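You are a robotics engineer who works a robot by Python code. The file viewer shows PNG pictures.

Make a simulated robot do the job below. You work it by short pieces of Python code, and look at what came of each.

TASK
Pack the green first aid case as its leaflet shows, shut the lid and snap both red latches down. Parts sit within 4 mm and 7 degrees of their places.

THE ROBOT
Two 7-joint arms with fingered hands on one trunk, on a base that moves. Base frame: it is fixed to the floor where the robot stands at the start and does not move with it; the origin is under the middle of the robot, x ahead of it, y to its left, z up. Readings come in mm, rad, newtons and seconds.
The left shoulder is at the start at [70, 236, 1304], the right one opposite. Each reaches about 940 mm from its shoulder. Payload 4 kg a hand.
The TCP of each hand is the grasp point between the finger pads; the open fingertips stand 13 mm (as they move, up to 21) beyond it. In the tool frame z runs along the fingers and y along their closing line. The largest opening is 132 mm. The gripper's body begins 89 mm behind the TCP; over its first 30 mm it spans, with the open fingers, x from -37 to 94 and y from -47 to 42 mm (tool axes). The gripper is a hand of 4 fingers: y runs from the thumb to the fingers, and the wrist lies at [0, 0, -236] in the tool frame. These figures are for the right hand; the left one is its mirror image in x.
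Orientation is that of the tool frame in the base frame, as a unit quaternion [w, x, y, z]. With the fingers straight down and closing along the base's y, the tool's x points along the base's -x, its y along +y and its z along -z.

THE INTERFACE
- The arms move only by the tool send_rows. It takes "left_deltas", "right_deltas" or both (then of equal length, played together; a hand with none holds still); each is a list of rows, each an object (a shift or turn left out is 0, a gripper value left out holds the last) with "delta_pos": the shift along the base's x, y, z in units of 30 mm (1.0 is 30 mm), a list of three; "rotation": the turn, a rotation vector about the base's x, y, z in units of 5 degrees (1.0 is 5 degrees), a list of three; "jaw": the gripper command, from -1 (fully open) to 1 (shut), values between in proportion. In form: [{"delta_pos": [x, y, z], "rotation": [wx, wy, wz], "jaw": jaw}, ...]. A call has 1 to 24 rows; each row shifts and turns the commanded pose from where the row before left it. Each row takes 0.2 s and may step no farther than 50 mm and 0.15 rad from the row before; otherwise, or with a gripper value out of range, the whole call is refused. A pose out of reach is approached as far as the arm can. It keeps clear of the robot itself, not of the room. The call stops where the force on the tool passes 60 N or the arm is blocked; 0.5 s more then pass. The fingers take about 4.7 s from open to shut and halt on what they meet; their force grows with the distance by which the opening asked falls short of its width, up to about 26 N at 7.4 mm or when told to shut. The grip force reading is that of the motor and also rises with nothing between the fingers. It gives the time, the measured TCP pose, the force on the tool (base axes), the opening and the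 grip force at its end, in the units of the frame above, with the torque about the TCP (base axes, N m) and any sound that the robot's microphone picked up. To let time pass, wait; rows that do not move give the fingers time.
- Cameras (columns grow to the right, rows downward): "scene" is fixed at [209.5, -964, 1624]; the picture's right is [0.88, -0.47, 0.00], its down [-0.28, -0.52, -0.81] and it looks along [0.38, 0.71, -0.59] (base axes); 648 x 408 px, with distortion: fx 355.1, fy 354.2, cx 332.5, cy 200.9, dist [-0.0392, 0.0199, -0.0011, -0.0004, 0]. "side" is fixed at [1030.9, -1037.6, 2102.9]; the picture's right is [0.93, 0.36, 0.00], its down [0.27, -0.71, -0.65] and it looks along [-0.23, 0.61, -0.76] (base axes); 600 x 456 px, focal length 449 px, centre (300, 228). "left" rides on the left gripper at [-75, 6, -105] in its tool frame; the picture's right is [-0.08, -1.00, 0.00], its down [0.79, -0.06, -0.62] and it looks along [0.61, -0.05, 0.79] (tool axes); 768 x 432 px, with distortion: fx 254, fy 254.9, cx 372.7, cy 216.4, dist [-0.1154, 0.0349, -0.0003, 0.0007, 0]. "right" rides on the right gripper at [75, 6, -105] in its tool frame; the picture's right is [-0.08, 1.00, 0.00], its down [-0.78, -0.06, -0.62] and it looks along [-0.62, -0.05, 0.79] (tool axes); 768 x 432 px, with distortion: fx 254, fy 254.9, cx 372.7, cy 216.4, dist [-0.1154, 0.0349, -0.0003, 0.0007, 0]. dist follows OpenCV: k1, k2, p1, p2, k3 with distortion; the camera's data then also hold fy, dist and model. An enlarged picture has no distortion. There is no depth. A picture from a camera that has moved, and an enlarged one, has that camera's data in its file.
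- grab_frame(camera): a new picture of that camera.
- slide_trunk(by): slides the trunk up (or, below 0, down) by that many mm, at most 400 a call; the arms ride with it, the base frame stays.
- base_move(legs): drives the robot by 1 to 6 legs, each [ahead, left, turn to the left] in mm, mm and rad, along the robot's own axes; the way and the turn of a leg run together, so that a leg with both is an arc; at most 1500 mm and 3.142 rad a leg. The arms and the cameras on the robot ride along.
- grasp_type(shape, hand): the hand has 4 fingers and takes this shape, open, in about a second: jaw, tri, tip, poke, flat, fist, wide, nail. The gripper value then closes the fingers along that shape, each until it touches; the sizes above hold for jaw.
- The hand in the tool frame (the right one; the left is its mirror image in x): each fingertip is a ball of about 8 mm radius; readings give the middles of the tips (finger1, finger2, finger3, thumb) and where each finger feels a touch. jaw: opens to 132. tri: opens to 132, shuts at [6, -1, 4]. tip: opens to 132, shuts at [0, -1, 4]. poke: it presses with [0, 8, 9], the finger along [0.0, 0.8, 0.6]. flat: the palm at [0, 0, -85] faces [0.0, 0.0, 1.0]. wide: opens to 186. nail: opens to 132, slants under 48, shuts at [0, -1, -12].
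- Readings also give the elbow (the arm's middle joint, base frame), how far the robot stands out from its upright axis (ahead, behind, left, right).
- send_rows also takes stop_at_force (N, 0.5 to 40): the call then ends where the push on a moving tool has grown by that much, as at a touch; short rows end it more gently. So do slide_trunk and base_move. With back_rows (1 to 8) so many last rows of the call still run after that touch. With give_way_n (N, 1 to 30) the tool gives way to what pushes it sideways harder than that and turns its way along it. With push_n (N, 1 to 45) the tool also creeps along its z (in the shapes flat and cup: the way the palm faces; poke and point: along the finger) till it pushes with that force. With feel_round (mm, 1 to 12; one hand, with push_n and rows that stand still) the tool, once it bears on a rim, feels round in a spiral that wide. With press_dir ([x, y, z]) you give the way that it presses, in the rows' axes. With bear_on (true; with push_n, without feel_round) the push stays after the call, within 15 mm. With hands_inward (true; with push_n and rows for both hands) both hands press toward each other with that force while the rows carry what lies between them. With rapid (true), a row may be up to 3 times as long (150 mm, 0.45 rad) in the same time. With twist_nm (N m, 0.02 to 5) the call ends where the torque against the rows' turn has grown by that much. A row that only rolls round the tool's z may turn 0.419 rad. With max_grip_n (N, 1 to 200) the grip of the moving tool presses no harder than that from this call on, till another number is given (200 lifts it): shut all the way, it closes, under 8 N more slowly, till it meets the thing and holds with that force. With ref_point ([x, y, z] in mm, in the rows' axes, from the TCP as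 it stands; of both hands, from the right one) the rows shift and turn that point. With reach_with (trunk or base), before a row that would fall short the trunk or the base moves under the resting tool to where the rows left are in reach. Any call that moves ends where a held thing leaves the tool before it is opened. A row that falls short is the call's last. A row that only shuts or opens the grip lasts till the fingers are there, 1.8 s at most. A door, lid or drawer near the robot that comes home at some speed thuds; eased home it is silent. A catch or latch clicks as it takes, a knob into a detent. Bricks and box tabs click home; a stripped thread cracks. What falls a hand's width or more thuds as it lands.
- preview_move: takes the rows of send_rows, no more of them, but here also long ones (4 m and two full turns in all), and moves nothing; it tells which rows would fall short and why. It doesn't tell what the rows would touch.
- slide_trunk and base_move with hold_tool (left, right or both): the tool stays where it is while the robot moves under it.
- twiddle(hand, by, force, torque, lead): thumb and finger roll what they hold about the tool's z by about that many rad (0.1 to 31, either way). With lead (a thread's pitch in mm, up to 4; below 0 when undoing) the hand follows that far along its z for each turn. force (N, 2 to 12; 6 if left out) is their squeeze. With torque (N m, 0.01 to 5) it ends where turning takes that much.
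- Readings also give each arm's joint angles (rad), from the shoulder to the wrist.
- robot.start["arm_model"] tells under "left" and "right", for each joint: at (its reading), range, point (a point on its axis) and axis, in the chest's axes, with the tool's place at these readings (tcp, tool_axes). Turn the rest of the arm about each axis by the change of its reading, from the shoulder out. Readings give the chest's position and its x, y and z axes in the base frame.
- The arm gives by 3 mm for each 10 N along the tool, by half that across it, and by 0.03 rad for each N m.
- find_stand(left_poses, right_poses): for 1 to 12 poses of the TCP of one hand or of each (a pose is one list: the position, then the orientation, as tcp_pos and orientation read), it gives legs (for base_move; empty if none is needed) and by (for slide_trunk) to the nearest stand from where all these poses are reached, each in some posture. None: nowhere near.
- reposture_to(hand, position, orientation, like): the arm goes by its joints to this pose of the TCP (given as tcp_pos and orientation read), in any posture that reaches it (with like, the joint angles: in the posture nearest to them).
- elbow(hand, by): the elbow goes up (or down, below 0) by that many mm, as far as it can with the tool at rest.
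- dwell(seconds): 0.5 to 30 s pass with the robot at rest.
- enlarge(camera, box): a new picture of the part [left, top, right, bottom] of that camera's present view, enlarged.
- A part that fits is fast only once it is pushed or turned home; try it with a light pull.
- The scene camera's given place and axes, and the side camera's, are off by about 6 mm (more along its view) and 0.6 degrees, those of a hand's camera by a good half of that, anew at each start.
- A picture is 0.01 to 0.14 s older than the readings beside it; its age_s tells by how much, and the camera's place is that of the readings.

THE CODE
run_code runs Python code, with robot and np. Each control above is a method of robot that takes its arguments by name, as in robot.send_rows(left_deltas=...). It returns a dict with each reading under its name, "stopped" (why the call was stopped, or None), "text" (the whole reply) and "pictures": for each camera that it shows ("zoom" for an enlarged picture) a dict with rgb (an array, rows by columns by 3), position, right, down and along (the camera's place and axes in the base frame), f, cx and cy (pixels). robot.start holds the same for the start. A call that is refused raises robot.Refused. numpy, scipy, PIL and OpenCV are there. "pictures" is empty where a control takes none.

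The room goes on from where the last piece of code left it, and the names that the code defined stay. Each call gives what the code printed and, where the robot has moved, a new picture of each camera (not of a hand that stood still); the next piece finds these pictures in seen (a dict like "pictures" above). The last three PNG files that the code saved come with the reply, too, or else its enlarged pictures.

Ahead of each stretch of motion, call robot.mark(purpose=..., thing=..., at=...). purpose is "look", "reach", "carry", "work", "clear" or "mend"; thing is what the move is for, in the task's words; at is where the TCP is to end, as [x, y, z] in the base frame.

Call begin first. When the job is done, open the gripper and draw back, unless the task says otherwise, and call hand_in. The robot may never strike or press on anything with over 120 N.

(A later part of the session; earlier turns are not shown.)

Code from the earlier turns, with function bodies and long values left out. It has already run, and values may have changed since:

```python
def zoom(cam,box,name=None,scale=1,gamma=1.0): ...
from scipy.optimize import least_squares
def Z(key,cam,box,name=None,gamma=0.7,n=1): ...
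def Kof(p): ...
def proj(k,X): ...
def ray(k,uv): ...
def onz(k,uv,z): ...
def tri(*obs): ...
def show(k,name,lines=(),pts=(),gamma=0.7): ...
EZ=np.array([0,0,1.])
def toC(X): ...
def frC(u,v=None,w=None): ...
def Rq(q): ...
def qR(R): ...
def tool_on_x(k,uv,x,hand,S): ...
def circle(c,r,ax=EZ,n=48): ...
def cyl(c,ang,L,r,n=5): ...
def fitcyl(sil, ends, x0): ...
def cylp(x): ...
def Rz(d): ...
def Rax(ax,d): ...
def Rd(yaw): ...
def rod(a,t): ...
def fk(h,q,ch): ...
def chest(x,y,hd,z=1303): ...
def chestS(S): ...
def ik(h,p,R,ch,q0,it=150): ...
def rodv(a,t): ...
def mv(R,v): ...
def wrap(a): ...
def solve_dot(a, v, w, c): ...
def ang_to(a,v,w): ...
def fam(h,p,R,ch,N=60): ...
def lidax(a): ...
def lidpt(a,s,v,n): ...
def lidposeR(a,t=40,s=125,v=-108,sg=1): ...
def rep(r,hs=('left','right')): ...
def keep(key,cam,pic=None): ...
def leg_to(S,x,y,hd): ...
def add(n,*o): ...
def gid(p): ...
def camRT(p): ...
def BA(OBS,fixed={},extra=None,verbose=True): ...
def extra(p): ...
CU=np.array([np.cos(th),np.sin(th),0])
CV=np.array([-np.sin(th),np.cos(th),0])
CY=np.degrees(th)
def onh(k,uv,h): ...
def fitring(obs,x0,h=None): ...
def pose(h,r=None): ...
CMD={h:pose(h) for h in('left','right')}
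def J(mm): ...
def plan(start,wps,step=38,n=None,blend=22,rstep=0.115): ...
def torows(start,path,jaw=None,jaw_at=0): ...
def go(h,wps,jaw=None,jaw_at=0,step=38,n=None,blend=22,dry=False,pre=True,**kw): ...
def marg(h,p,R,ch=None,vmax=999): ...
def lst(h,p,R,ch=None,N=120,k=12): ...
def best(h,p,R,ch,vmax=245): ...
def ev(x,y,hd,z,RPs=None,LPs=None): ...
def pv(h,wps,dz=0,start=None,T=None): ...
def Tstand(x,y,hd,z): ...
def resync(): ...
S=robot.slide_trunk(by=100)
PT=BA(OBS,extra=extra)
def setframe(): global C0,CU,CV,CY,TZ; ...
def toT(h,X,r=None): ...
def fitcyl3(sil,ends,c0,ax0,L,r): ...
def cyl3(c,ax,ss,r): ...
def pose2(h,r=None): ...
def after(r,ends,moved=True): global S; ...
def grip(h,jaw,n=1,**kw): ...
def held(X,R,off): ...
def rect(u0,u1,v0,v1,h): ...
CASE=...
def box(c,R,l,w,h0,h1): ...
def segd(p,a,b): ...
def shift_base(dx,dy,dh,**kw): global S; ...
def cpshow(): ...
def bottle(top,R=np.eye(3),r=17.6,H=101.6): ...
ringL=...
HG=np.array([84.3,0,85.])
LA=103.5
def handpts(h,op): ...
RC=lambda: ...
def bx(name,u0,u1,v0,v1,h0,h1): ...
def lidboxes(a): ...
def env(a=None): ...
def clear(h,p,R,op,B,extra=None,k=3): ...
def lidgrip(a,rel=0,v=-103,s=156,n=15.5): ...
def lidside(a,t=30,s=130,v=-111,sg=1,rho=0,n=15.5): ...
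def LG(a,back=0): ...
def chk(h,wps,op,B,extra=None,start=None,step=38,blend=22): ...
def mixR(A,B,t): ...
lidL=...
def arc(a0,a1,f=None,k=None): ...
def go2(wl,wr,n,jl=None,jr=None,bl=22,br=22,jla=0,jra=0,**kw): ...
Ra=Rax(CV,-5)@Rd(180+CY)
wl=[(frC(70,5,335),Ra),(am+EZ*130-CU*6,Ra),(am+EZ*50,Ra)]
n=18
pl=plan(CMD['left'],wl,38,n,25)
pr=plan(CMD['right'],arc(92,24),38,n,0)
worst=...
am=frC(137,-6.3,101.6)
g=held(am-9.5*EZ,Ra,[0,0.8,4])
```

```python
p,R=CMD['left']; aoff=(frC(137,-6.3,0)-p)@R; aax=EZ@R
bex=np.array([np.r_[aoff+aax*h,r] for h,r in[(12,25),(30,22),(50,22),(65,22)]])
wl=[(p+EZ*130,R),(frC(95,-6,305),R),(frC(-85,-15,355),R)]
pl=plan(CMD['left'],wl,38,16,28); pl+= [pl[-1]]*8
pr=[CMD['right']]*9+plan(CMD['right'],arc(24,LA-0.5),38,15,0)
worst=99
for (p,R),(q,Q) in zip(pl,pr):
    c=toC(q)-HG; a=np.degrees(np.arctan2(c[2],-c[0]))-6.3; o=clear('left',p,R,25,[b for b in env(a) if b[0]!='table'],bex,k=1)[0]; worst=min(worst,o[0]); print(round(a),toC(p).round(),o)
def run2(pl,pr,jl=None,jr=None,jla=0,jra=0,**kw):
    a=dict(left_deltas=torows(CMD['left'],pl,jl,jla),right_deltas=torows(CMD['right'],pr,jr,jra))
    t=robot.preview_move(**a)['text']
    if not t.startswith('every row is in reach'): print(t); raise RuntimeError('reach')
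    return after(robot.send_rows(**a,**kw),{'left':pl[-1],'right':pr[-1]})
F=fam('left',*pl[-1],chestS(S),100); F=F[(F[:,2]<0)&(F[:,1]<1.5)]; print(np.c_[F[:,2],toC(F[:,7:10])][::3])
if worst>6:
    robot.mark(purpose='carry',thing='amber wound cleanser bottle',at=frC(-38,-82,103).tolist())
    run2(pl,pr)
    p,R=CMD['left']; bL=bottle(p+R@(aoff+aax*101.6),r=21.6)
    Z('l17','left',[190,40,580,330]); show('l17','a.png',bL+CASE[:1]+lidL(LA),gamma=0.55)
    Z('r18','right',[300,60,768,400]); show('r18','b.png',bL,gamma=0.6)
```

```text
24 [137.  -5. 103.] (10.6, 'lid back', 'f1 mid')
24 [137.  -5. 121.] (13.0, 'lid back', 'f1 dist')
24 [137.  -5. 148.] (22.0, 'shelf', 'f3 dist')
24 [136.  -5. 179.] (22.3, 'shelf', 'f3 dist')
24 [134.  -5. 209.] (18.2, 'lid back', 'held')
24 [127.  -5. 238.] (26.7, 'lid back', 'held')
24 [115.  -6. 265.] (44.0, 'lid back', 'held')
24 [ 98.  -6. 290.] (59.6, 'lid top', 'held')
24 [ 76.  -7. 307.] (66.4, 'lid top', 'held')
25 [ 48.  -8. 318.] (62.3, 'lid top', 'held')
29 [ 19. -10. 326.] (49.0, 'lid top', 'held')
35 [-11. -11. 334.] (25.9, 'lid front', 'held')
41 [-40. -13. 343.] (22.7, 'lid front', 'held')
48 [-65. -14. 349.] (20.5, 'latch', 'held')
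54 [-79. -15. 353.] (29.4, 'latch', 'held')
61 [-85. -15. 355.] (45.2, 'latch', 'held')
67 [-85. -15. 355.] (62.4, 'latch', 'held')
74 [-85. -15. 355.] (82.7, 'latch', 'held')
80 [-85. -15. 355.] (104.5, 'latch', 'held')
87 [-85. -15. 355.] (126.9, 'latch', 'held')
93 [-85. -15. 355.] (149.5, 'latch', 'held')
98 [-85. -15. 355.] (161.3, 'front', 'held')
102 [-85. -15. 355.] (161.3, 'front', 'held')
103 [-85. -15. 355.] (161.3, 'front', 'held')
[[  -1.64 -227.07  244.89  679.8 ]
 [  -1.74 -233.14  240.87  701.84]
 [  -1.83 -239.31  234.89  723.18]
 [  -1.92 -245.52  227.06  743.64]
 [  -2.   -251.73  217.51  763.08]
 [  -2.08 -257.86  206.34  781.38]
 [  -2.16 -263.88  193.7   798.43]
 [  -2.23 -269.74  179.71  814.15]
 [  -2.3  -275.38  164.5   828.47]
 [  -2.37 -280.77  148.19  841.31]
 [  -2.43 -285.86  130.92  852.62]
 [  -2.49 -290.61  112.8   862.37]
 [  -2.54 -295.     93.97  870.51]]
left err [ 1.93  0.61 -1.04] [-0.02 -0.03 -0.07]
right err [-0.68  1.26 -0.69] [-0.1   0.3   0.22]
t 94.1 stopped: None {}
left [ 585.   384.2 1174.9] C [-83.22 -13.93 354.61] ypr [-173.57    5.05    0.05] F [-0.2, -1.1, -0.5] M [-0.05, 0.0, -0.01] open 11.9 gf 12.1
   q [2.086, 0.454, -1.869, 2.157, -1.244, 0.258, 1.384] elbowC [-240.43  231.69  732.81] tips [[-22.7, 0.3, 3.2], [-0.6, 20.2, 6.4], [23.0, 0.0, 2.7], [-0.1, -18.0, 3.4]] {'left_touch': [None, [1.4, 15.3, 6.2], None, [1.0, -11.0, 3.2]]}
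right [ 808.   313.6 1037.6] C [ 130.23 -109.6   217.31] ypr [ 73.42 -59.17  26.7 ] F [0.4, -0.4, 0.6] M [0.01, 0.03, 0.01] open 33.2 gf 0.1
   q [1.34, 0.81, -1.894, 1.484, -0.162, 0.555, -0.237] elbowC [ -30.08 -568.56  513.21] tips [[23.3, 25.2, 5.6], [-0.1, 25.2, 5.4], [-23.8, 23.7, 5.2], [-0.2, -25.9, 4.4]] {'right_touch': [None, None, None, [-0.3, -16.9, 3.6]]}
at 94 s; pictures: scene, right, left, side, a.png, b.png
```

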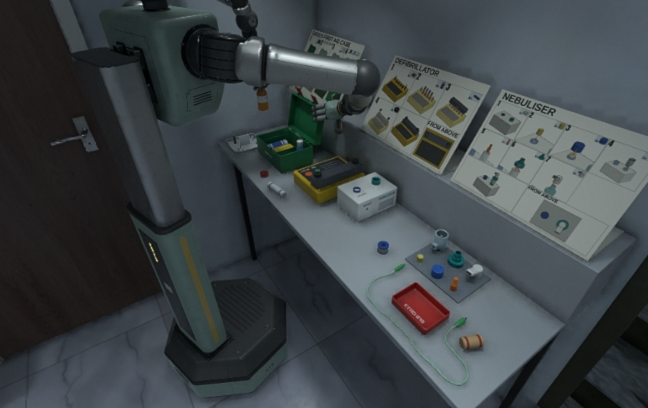

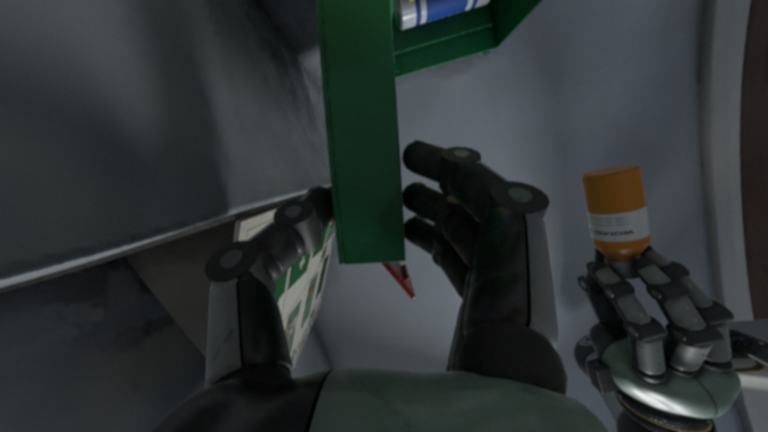

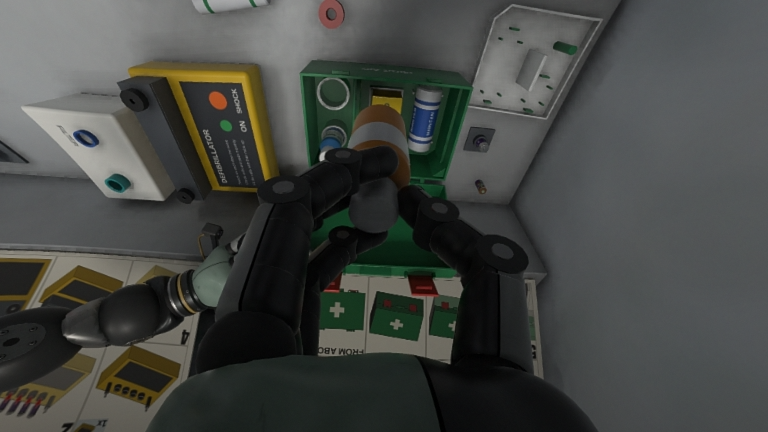

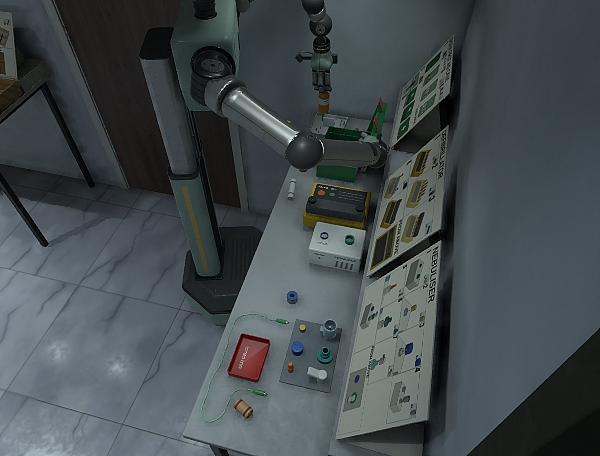

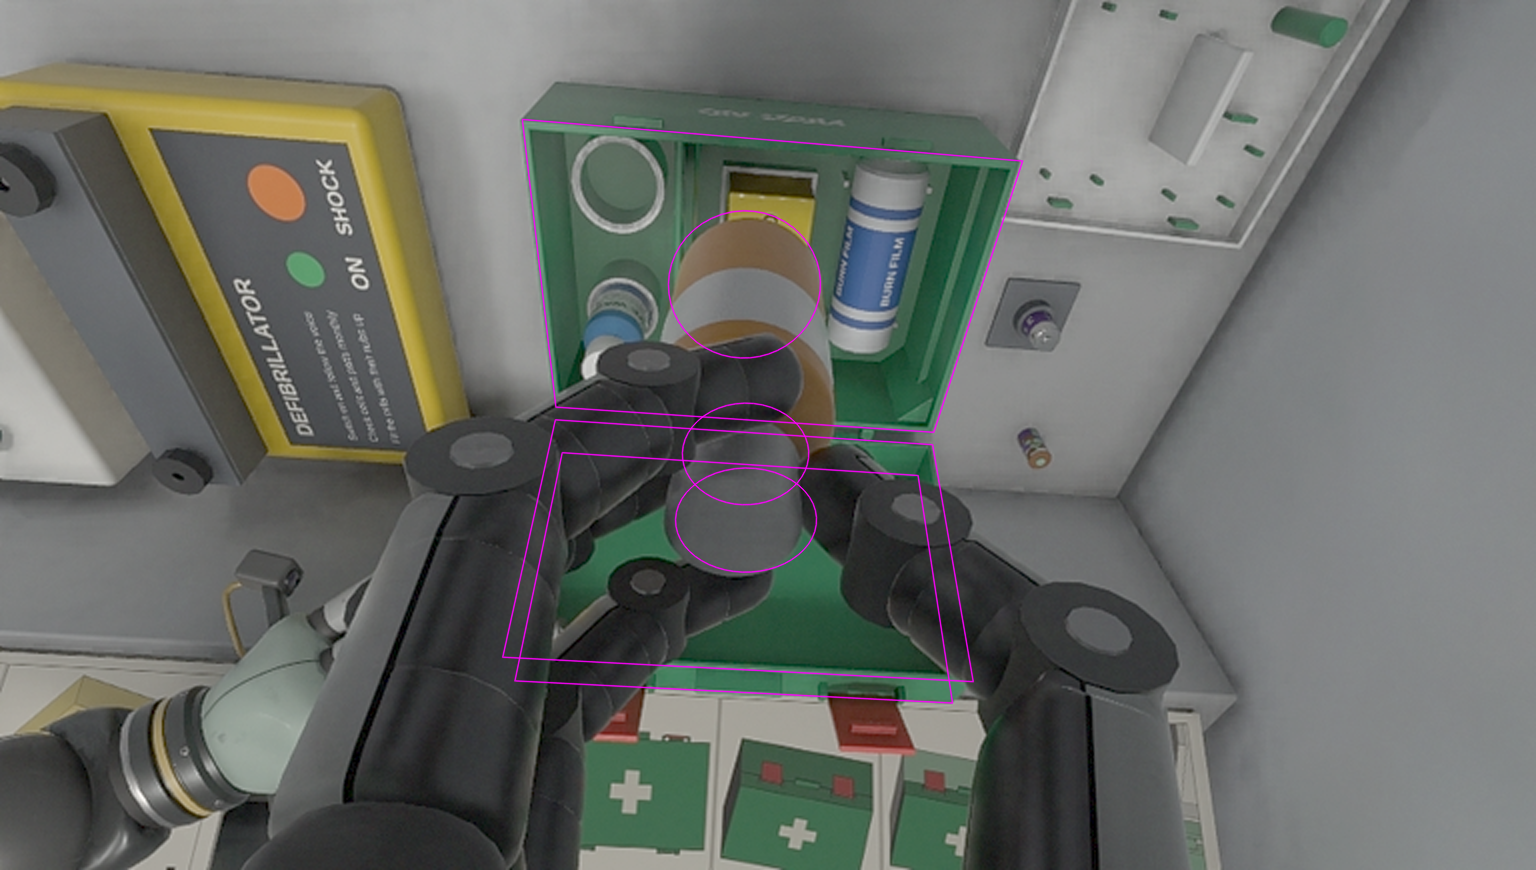

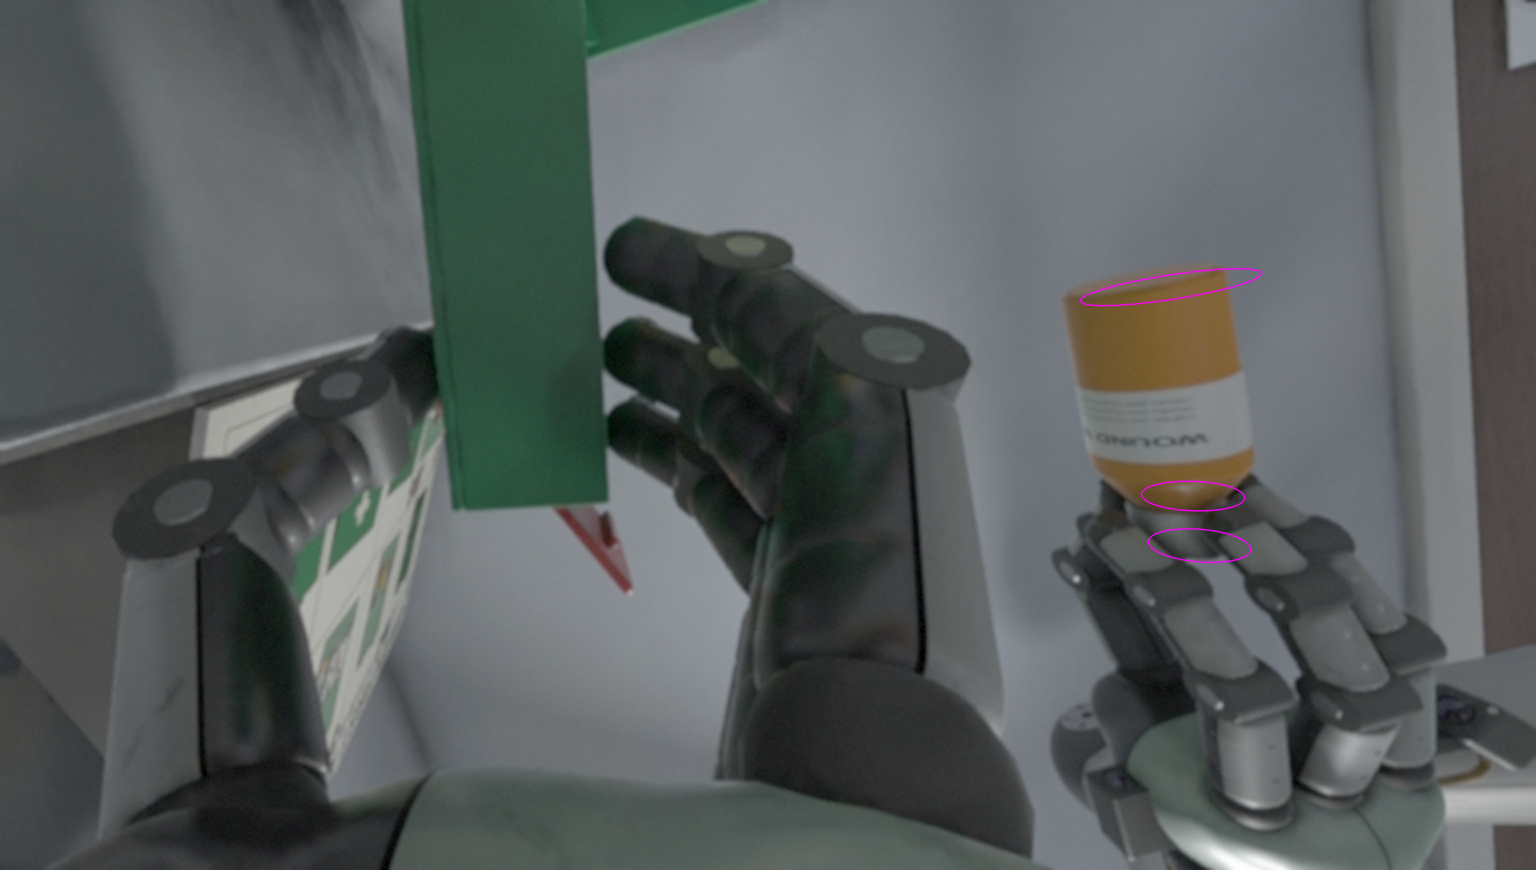

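```python
TP={n:toC(PT[n]) for n in('tFL','tBL','tC1','tC2','peg')}; print(TP)
hT=np.mean([TP[n][2] for n in('tFL','tBL','tC1','tC2')])
TP['tBR']=np.mean([onh('l9',(1391,369),hT),onh('l14',(1371,359),hT),onh('l16',(1091,166),hT)],0); print(TP['tBR'],onh('l9',(1391,369),hT),onh('l16',(1369,182),hT))
d=TP['tBL']-TP['tFL']+TP['tBR']-TP['tC2']; d2=TP['tBL']-TP['tBR']+TP['tFL']-TP['tC1']; ta=(np.degrees(np.arctan2(d[1],d[0]))+np.degrees(np.arctan2(-d2[0],d2[1])))/2
print(np.degrees(np.arctan2(d[1],d[0])),np.degrees(np.arctan2(-d2[0],d2[1])))
tc=(TP['tFL']+TP['tBR'])/2; tc[2]=0; print(tc,ta)
def toTr(c): return (np.array(c)-tc)@Rz(ta+180)
for n in TP: print(n,toTr(TP[n]))
for n,o in {'handleF':[('l8',(822,459)),('sd8',(443,288)),('r3',(1478,462))],'handleB':[('l8',(704,703)),('sd8',(701,331)),('r3',(1335,601))],
 'gEnd1':[('l8',(569,247)),('sd8',(273,565)),('l4',(1152,281))],'gP1':[('l8',(461,322)),('sd8',(328,620)),('l4',(1033,387))],'gP2':[('l8',(628,336)),('sd8',(372,516)),('l4',(1234,329))],
 'gP3':[('l8',(334,684)),('l4',(888,726))],'gP4':[('l8',(481,695)),('l4',(1060,684))],'gEnd2':[('l8',(382,741)),('l4',(938,756))],
 'tEnd1':[('l8',(848,549)),('l16',(1343,54)),('l17',(1245,120))],'tEnd2':[('l4',(1354,662)),('sd8',(940,413)),('l16',(1303,162))],
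 'tP1':[('l8',(901,626)),('sd8',(748,311))],'tP2':[('l8',(838,738)),('sd8',(887,335))],'tP3':[('l8',(678,725)),('sd8',(846,443)),('l4',(1304,632))]}.items():
    X,e=tri(*o); print(n,toTr(toC(X)),e)
print('floor',toTr(toC(tri(('l8',(596,586)),('l4',(1162,542)))[0])), 'handle w',toTr(onh('l8',(790,490),51)),toTr(onh('l8',(822,490),51)),'peg r',onh('l8',(1011,411),43)-onh('l8',(1083,395),43))
print(toC(PT['ledgeL']),toC(PT['div']),toC(PT['chamf1']),toC(PT['chamf2']),toC(PT['rttop']))
```

```text
{'tFL': array([-172.85,  305.78,   13.92]), 'tBL': array([-24.13, 300.32,  14.53]), 'tC1': array([-177.6 ,  166.55,   14.02]), 'tC2': array([-159.21,  147.69,   13.54]), 'peg': array([-136.05,  264.74,   44.02])}
[-28.36 142.77  14.01] [-28.82 143.42  14.01] [-23.07 299.94  14.01]
-2.1264165444458087 -1.7337793669557082
[-100.6   224.28    0.  ] -1.9300979557007585
tFL [ 74.95 -79.03  13.92]
tBL [-73.87 -78.57  14.53]
tC1 [75.01 60.28 14.02]
tC2 [55.99 78.52 13.54]
peg [ 36.79 -39.25  44.02]
tBR [-74.95  79.03  14.01]
handleF [25.88  0.62 50.45] [0.1, 0.6, 0.7]
handleB [-24.41   0.48  51.62] [0.2, 0.4, 0.5]
gEnd1 [47.44 40.22 10.91] [0.1, 0.1, 0.0]
gP1 [32.52 56.17 12.66] [0.1, 0.0, 0.1]
gP2 [32.49 23.52 13.46] [0.2, 0.1, 0.2]
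gP3 [-47.79  55.7   12.03] [0.3, 0.3]
gP4 [-47.21  23.76  13.79] [0.1, 0.1]
gEnd2 [-62.26  39.86  10.61] [0.1, 0.1]
tEnd1 [ -7.7  -38.26  13.54] [1.5, 1.1, 0.5]
tEnd2 [-65.33 -37.89  13.69] [0.9, 0.3, 0.9]
tP1 [-22.4  -58.08  15.28] [0.0, 0.0]
tP2 [-50.29 -57.85  15.43] [0.0, 0.0]
tP3 [-50.28 -21.58  15.14] [0.1, 0.3, 0.2]
floor [-25.59   0.98   0.31] handle w [19.8   3.92 51.  ] [20.28 -1.84 51.  ] peg r [  3.56 -11.38   0.  ]
[ 61.53 110.81  56.69] [ 74.95 -45.75  68.17] [ 58.01 115.63  78.95] [75.12 97.59 79.28] [-143.83  -85.84   12.74]
at 94 s; pictures: none, as the robot has not moved
```

```python
def trayenv(tan=False,gz=False):
    B=[bx('handle',-25.5,25.5,33.3,39.3,57,108),bx('tfloor',-75,75,-43,115,50,59.5),bx('trim',-74.8,-72.4,-43,115,57,71),bx('trim',72.4,74.8,-43,115,57,71),bx('trim',-75,75,-42.8,-40.4,57,71),bx('trim',-75,75,112.4,114.8,57,71),
       bx('acap',-51,-25,-95,-69,0,108.5),bx('abody',-59,-17,-103,-61,0,80),bx('peg',31,42,-9,2,57,101),bx('chamf',64,76,104,116,0,79)]
    for u in(-47.5,32.5):
        for v in(60,92): B.append(bx('post',u-1.2,u+1.2,v-2,v+2,57,70.5))
    for u in(-62.3,47.4): B.append(bx('stop',u-1.2,u+1.2,69,83,57,68))
    for u in(-50.3,-22.4):
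        for v in(-21.5,15): B.append(bx('post',u-1.2,u+1.2,v-2,v+2,57,72.5))
    for u in(-65.3,-7.7): B.append(bx('stop',u-1.2,u+1.2,-11,5,57,70.7))
    if tan: B+=[bx('tan',-62.5,-10.5,-17,11,60,82),bx('tan',-62.5,-10.5,-10,4,60,89)]
    return B
E=env()+trayenv(True)
for h in('right','left'):
    print(h,'tape',[(y,clear(h,*held(frC(36.5,-3.5,76),Rd(CY+y),[0,0,4]),42,E,k=1)[0]) for y in range(-90,271,15)])
E=env()+trayenv()
for du in(0,-3,-5):
    for tl in(0,-8): print('tan',du,tl,clear('right',*held(frC(-36.5+du,-3,79),Rax(CV,tl)@Rd(CY+180),[0,0,4]),35,E,k=4))
print('gauze',clear('left',*held(frC(-6.9,76,79),Rd(CY+90),[0,-0.5,4]),106,E,k=4))
LP5=[(frC(-100,224,43),Rd(184.6)),(frC(-100,205,175),Rd(184.6)),(frC(-70,130,175),Rd(95)),(frC(0,36,175),Rd(CY)),(frC(0,36,100),Rd(CY)),([537,162,842],Rd(14.7)),(frC(-7,76,83),Rd(CY+90)),([533,306,832],Rd(150)),(frC(36.5,-3.5,95),Rd(165))]
RP5=[([730,-687,842],Rd(-19.5)),([730,-650,920],Rd(-19.5)),([724.5,-305,842],Rd(120)),([724,-290,950],Rd(120)),(frC(-40,-3,83),Rd(CY+180)),(frC(36.5,-3.5,82),Rd(150))]
def elb(p,R,ch):
    b=best('left',p,R,ch,999); return -1 if b is None else toC(b[7:10])[1]
for st in [(225,142,24,1402),(225,40,10,1402),(225,40,10,1303),(270,20,10,1303),(270,0,20,1303),(270,0,30,1303),(290,20,30,1303),(290,50,30,1303),(270,0,5,1350),(280,-30,10,1402),(280,-30,0,1402),(300,30,25,1303),(280,60,27,1303),(280,90,20,1350)]:
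    ch=chest(*st); print(st,np.array([elb(*q,ch) for q in LP5[:3]]).round(),np.array([marg('left',*q,ch) for q in LP5]),np.array([marg('right',*q,ch) for q in RP5]))
```

```text
right tape [(-90, (-7.5, 'back', 'f1 dist')), (-75, (-9.2, 'back', 'f3 dist')), (-60, (-9.7, 'back', 'f3 dist')), (-45, (-9.9, 'back', 'f3 dist')), (-30, (-8.0, 'back', 'f3 dist')), (-15, (-10.7, 'handle', 'f1 dist')), (0, (-11.1, 'handle', 'f1 dist')), (15, (-11.2, 'handle', 'f1 mid')), (30, (-12.2, 'handle', 'f2 mid')), (45, (-7.9, 'handle', 'f3 dist')), (60, (-11.4, 'handle', 'f3 dist')), (75, (-6.8, 'handle', 'f3 mid')), (90, (-5.4, 'tan', 'f2 mid')), (105, (-5.5, 'tan', 'f3 mid')), (120, (-8.9, 'tan', 'f3 mid')), (135, (-4.2, 'tan', 'f3 dist')), (150, (-4.0, 'trim', 'f1 dist')), (165, (-2.9, 'trim', 'f1 dist')), (180, (0.4, 'trim', 'f1 dist')), (195, (-9.8, 'handle', 't mid')), (210, (-12.3, 'handle', 't mid')), (225, (-9.9, 'back', 'f1 dist')), (240, (-9.7, 'back', 'f1 dist')), (255, (-9.2, 'back', 'f1 dist')), (270, (-7.5, 'back', 'f1 dist'))]
left tape [(-90, (-7.5, 'back', 'f1 dist')), (-75, (-9.2, 'back', 'f1 dist')), (-60, (-9.7, 'back', 'f1 dist')), (-45, (-9.9, 'back', 'f1 dist')), (-30, (-8.0, 'back', 'f1 dist')), (-15, (-10.7, 'handle', 'f3 dist')), (0, (-11.1, 'handle', 'f3 dist')), (15, (-11.2, 'handle', 'f3 mid')), (30, (-12.2, 'handle', 'f2 mid')), (45, (-7.9, 'handle', 'f1 dist')), (60, (-11.4, 'handle', 'f1 dist')), (75, (-6.8, 'handle', 'f1 mid')), (90, (-5.4, 'tan', 'f2 mid')), (105, (-5.5, 'tan', 'f1 mid')), (120, (-8.9, 'tan', 'f1 mid')), (135, (-4.2, 'tan', 'f1 dist')), (150, (-4.0, 'trim', 'f3 dist')), (165, (-2.9, 'trim', 'f3 dist')), (180, (0.4, 'trim', 'f3 dist')), (195, (-9.8, 'handle', 't mid')), (210, (-12.3, 'handle', 't mid')), (225, (-9.9, 'back', 'f3 dist')),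 (240, (-9.7, 'back', 'f3 dist')), (255, (-9.2, 'back', 'f3 dist')), (270, (-7.5, 'back', 'f1 dist'))]
tan 0 0 [(0.8, 'handle', 't mid'), (2.4, 'post', 'f1 dist'), (2.6, 'post', 'f3 dist'), (5.6, 'trim', 'f1 dist')]
tan 0 -8 [(1.1, 'post', 'f3 dist'), (3.1, 'trim', 'f3 dist'), (3.6, 'handle', 't dist'), (4.3, 'post', 'f1 dist')]
tan -3 0 [(0.4, 'post', 'f1 dist'), (3.8, 'handle', 't mid'), (3.9, 'post', 'f2 dist'), (4.1, 'trim', 'f3 dist')]
tan -3 -8 [(2.8, 'post', 'f1 dist'), (2.9, 'trim', 'f3 dist'), (3.1, 'trim', 'f3 dist'), (3.3, 'front', 'f3 mid')]
tan -5 0 [(-0.5, 'post', 'f1 dist'), (2.3, 'post', 'f2 dist'), (2.6, 'trim', 'f3 dist'), (2.8, 'front', 'f3 dist')]
tan -5 -8 [(1.1, 'trim', 'f3 dist'), (1.3, 'front', 'f3 dist'), (2.1, 'post', 'f1 dist'), (2.4, 'post', 'f2 dist')]
gauze [(-2.4, 'front', 'f1 dist'), (-0.7, 'trim', 'f2 dist'), (3.2, 'stop', 'f2 dist'), (5.5, 'stop', 't dist')]
(225, 142, 24, 1402) [328. 339. 296.] [0.5  0.35 0.4  0.4  0.45 0.29 0.45 0.44 0.44] [-1.   -1.    0.31  0.15  0.3   0.29]
(225, 40, 10, 1402) [249. 264. 248.] [0.29 0.14 0.29 0.35 0.45 0.43 0.45 0.5  0.45] [-1.    0.4   0.42  0.33 -1.   -1.  ]
(225, 40, 10, 1303) [262. 265. 248.] [0.16 0.05 0.15 0.26 0.35 0.39 0.35 0.33 0.35] [ 0.41  0.2   0.32  0.2  -1.   -1.  ]
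(270, 20, 10, 1303) [242.  -1. 240.] [ 0.1  -1.    0.05  0.23  0.3   0.25  0.3   0.23  0.35] [ 0.18  0.    0.27  0.2  -1.   -1.  ]
(270, 0, 20, 1303) [224. 222. 209.] [0.33 0.15 0.2  0.3  0.35 0.34 0.35 0.34 0.37] [ 0.15 -1.    0.11 -1.   -1.   -1.  ]
(270, 0, 30, 1303) [209. 205. 186.] [0.4  0.25 0.3  0.35 0.39 0.41 0.39 0.4  0.4 ] [-1.   -1.    0.1  -1.    0.01 -1.  ]
(290, 20, 30, 1303) [234. 227. 209.] [0.4  0.25 0.3  0.35 0.39 0.4  0.39 0.39 0.4 ] [-1.   -1.    0.05 -1.    0.09  0.06]
(290, 50, 30, 1303) [263. 256. 235.] [0.4  0.25 0.3  0.36 0.4  0.33 0.4  0.38 0.4 ] [ 0.16 -1.   -1.   -1.    0.17  0.19]
(270, 0, 5, 1350) [212.  -1.  -1.] [ 0.18 -1.   -1.    0.2   0.31  0.3   0.25  0.31  0.36] [ 0.35  0.16  0.45  0.31 -1.   -1.  ]
(280, -30, 10, 1402) [173. 194. 191.] [0.25 0.05 0.08 0.31 0.42 0.44 0.39 0.48 0.45] [ 0.3   0.15  0.46  0.37 -1.   -1.  ]
(280, -30, 0, 1402) [166.  -1. 179.] [ 0.3  -1.    0.    0.07  0.16  0.36  0.19  0.35  0.31] [ 0.6  0.3  0.5  0.4 -1.  -1. ]
(300, 30, 25, 1303) [252. 246. 231.] [0.36 0.18 0.25 0.34 0.36 0.35 0.36 0.31 0.4 ] [ 0.15 -1.    0.1  -1.   -1.   -1.  ]
(280, 60, 27, 1303) [276. 268. 246.] [0.39 0.24 0.3  0.35 0.4  0.34 0.4  0.38 0.4 ] [ 0.08 -1.    0.09 -1.    0.15  0.15]
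(280, 90, 20, 1350) [308. 311. 288.] [0.35 0.21 0.3  0.35 0.4  0.35 0.4  0.4  0.4 ] [-1.    0.07  0.25 -1.    0.08  0.05]
at 94 s; pictures: none, as the robot has not moved
```

```python
g=LG(LA,70)
wr=[g,(frC(70,-330,235),mixR(g[1],Rd(20),0.45)),([765,-150,1020],Rd(15))]
c=chk('right',wr,[46,46],env(),blend=18); print(c)
p,R=CMD['left']
wl=[held(frC(-39,-80,135),R,aoff),held(frC(-38.5,-81.5,46),R,aoff)]
c2=chk('left',wl,25,env(),bex); print(c2)
if c[0][0]>3:
    robot.mark(purpose='clear',thing='lid',at=g[0].tolist())
    grip('right',J(47))
    robot.mark(purpose='carry',thing='amber wound cleanser bottle',at=frC(-38,-82,103).tolist())
    run2([CMD['left']]*3+plan(CMD['left'],wl,38,18,15),plan(CMD['right'],wr,38,21,18))
    p,R=CMD['left']; L=bottle(p+R@(aoff+aax*101.6),r=21.6)+CASE[:1]+ringL(-37.8,26); print(toC(p+R@aoff))
    Z('l17','left',[270,70,480,250]); show('l17','a.png',L,gamma=0.55)
    Z('t13','scene',[255,110,320,175]); show('t13','b.png',L,gamma=0.6)
    Z('t15','side',[305,125,360,185]); show('t15','c.png',L,gamma=0.6)
```

```text
[(4.8, ('lid top', 't dist'), 0), (5.5, ('lid R', 't dist'), 2), (14.8, ('lid R', 'f3 dist'), 4), (33.0, ('leaflet2', 't prox'), 11), (34.4, ('shelf', 't dist'), 7)]
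[(8.6, ('div', 'held'), 55), (9.9, ('rwall', 'held'), 52), (29.4, ('front', 'held'), 41)]
right err [-0.72  0.73 -0.28] [ 0.02 -0.06 -0.02]
t 94.9 stopped: None {}
right [ 807.5  313.7 1037.6] C [ 129.74 -109.44  217.31] ypr [ 73.59 -59.29  26.35] F [0.4, 0.9, 0.2] M [-0.01, 0.04, 0.02] open 47.5 gf 0.1
   q [1.342, 0.812, -1.894, 1.485, -0.161, 0.553, -0.237] elbowC [ -27.85 -567.51  517.51] tips [[23.4, 31.1, 4.8], [0.7, 31.5, 5.9], [-23.3, 30.6, 5.1], [-0.1, -33.9, 2.8]] {}
{'left_mean force': [-0.02, -0.27, -1.48], 'right_mean force': [0.3, -0.13, -0.06]}
left err [-2.06  1.65  0.66] [-0.01 -0.01 -0.04]
right err [ 0.18 -0.95 -1.3 ] [ 0.08  0.24 -0.05]
t 99.7 stopped: None {}
left [634.1 325.4 962.1] C [-41.18 -77.96 141.81] ypr [-173.57    5.05    0.05] F [-0.8, 0.4, -0.9] M [0.04, -0.04, -0.05] open 11.9 gf 11.9
   q [1.663, 0.141, -2.101, 1.787, -1.023, -0.105, 1.307] elbowC [-154.26  151.4   599.61] tips [[-22.7, 0.3, 3.2], [-0.6, 20.2, 6.4], [23.0, 0.0, 2.7], [-0.1, -18.0, 3.4]] {'left_touch': [None, [0.9, 14.7, 6.1], None, [1.2, -11.3, 3.2]]}
right [ 766.  -151.5 1019.5] C [  35.25 -566.83  199.21] ypr [14.95  0.21  0.14] F [-0.1, 0.1, 0.3] M [-0.02, -0.01, 0.0] open 47.5 gf 0.0
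   q [1.642, 1.504, -1.869, 1.95, -1.356, -0.08, 0.595] elbowC [-184.58 -736.07  578.41] tips [[23.4, 31.1, 4.8], [0.7, 31.5, 5.9], [-23.3, 30.6, 5.1], [-0.1, -33.9, 2.8]] {}
[-39.42 -80.57  46.33]
at 100 s; pictures: scene, right, left, side, a.png, b.png, c.png
```

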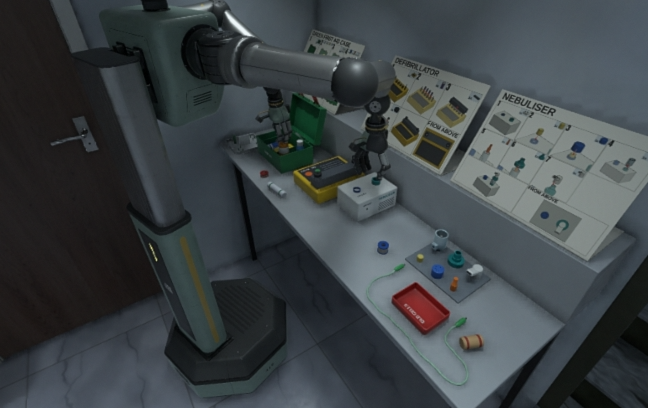

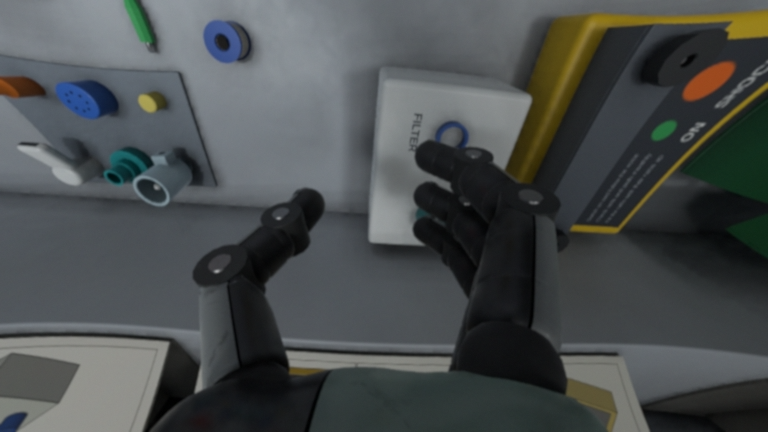

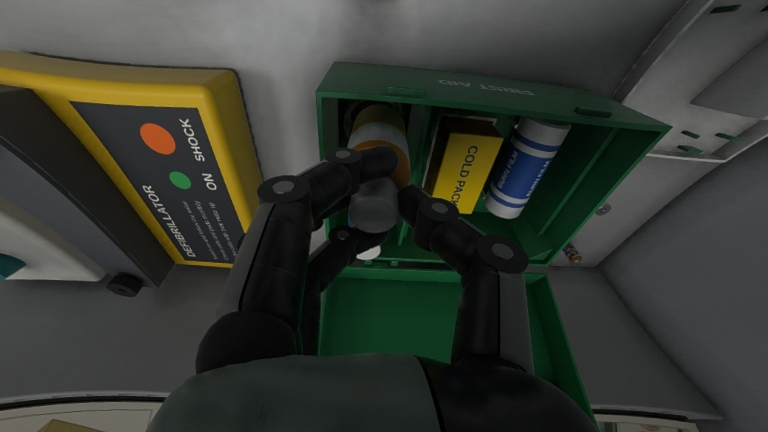

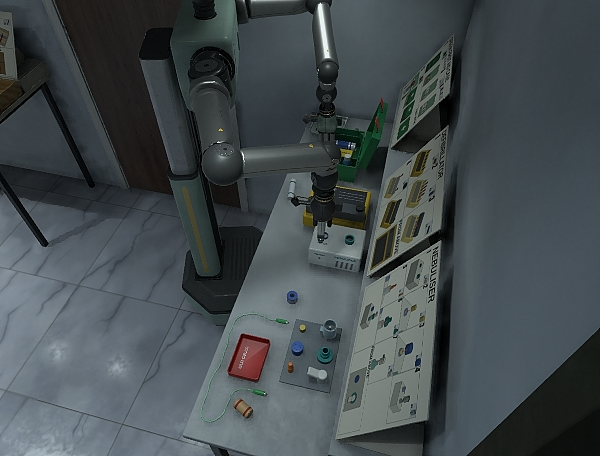

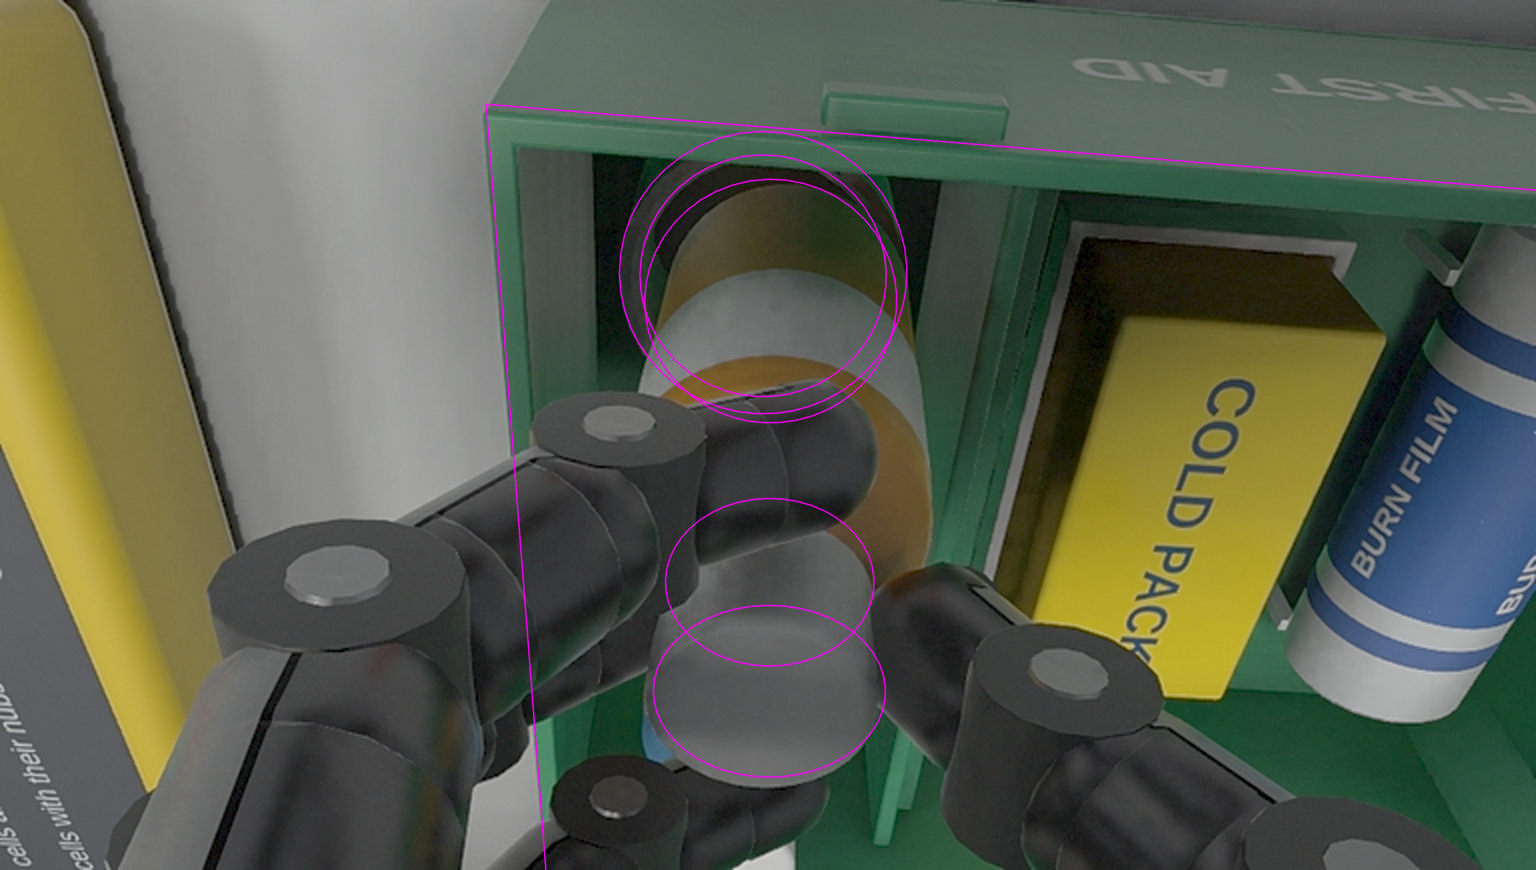

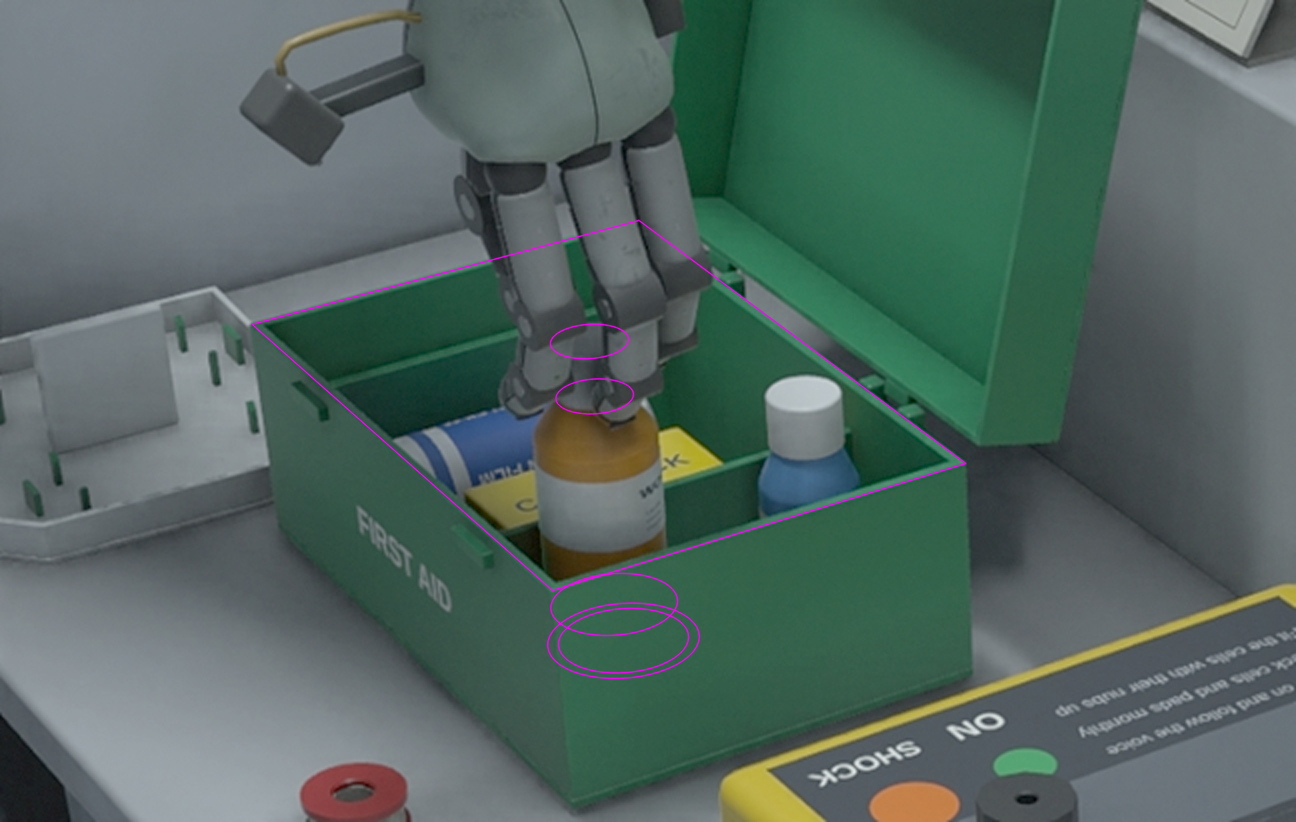

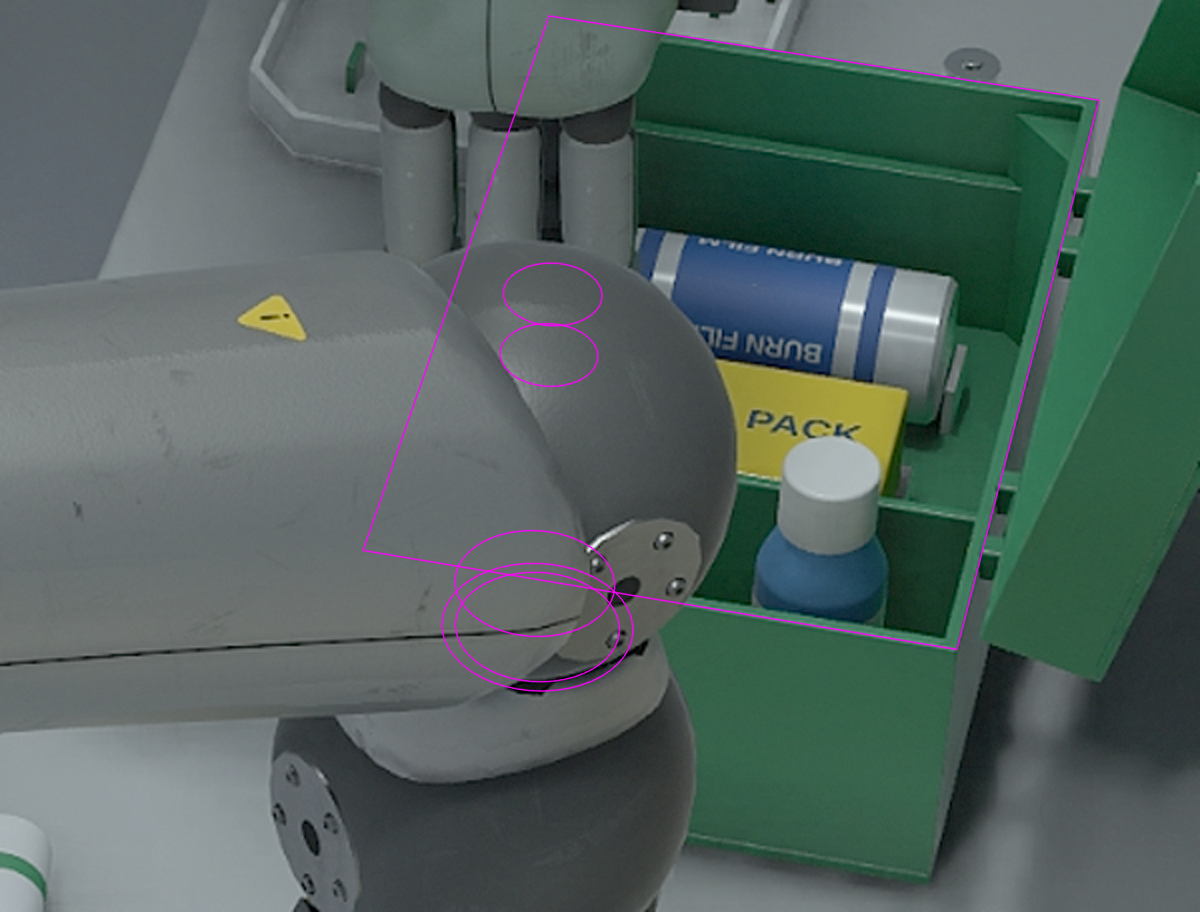

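```python
def fitvert(sil,circ,x0,r0):
    # axis given by its (u,v) at heights 50 and 145
    def res(x):
        a=frC(x[0],x[1],50); b=frC(x[2],x[3],145); ax=(b-a)/np.linalg.norm(b-a); o=[]
        for k,uv in sil:
            t,v=ray(k,uv); n=np.cross(v,ax); n/=np.linalg.norm(n); o.append(abs((t-a)@n)-x[4])
        for k,uv,h,r in circ:
            c=toC(a+ax*(h-50)); d=onh(k,uv,h)-c
            o+= list(d[:2]) if r==0 else [np.linalg.norm(d[:2])-(x[4] if r is None else r)]
        return o
    s=least_squares(res,list(x0)*2+[r0]); return s.x,s.fun.round(1)
print(fitvert([('t13',(535,460)),('t13',(660,455)),('t13',(541,540)),('t13',(666,530)),('l17',(663,310)),('l17',(907,310)),('l17',(641,385)),('l17',(927,440))],[('l17',(778,184),49,None),('l17',(760,700),147.5,0)],[-39,-80],21.3))
Z('l18','left',[335,90,425,150]); show('l18','a.png',ringL(-37.8,26),gamma=0.35)
Z('t16','scene',[272,135,297,160],n=4); show('t16','b.png',(),gamma=0.5)
```

```text
(array([-40.21, -77.72, -39.14, -81.15,  20.73]), array([ 0.5, -0.4,  0.5,  0.2, -0.3, -0.7,  0.3,  0.2, -0.4,  0.6, -0.3]))
at 100 s; pictures: a.png, b.png
```

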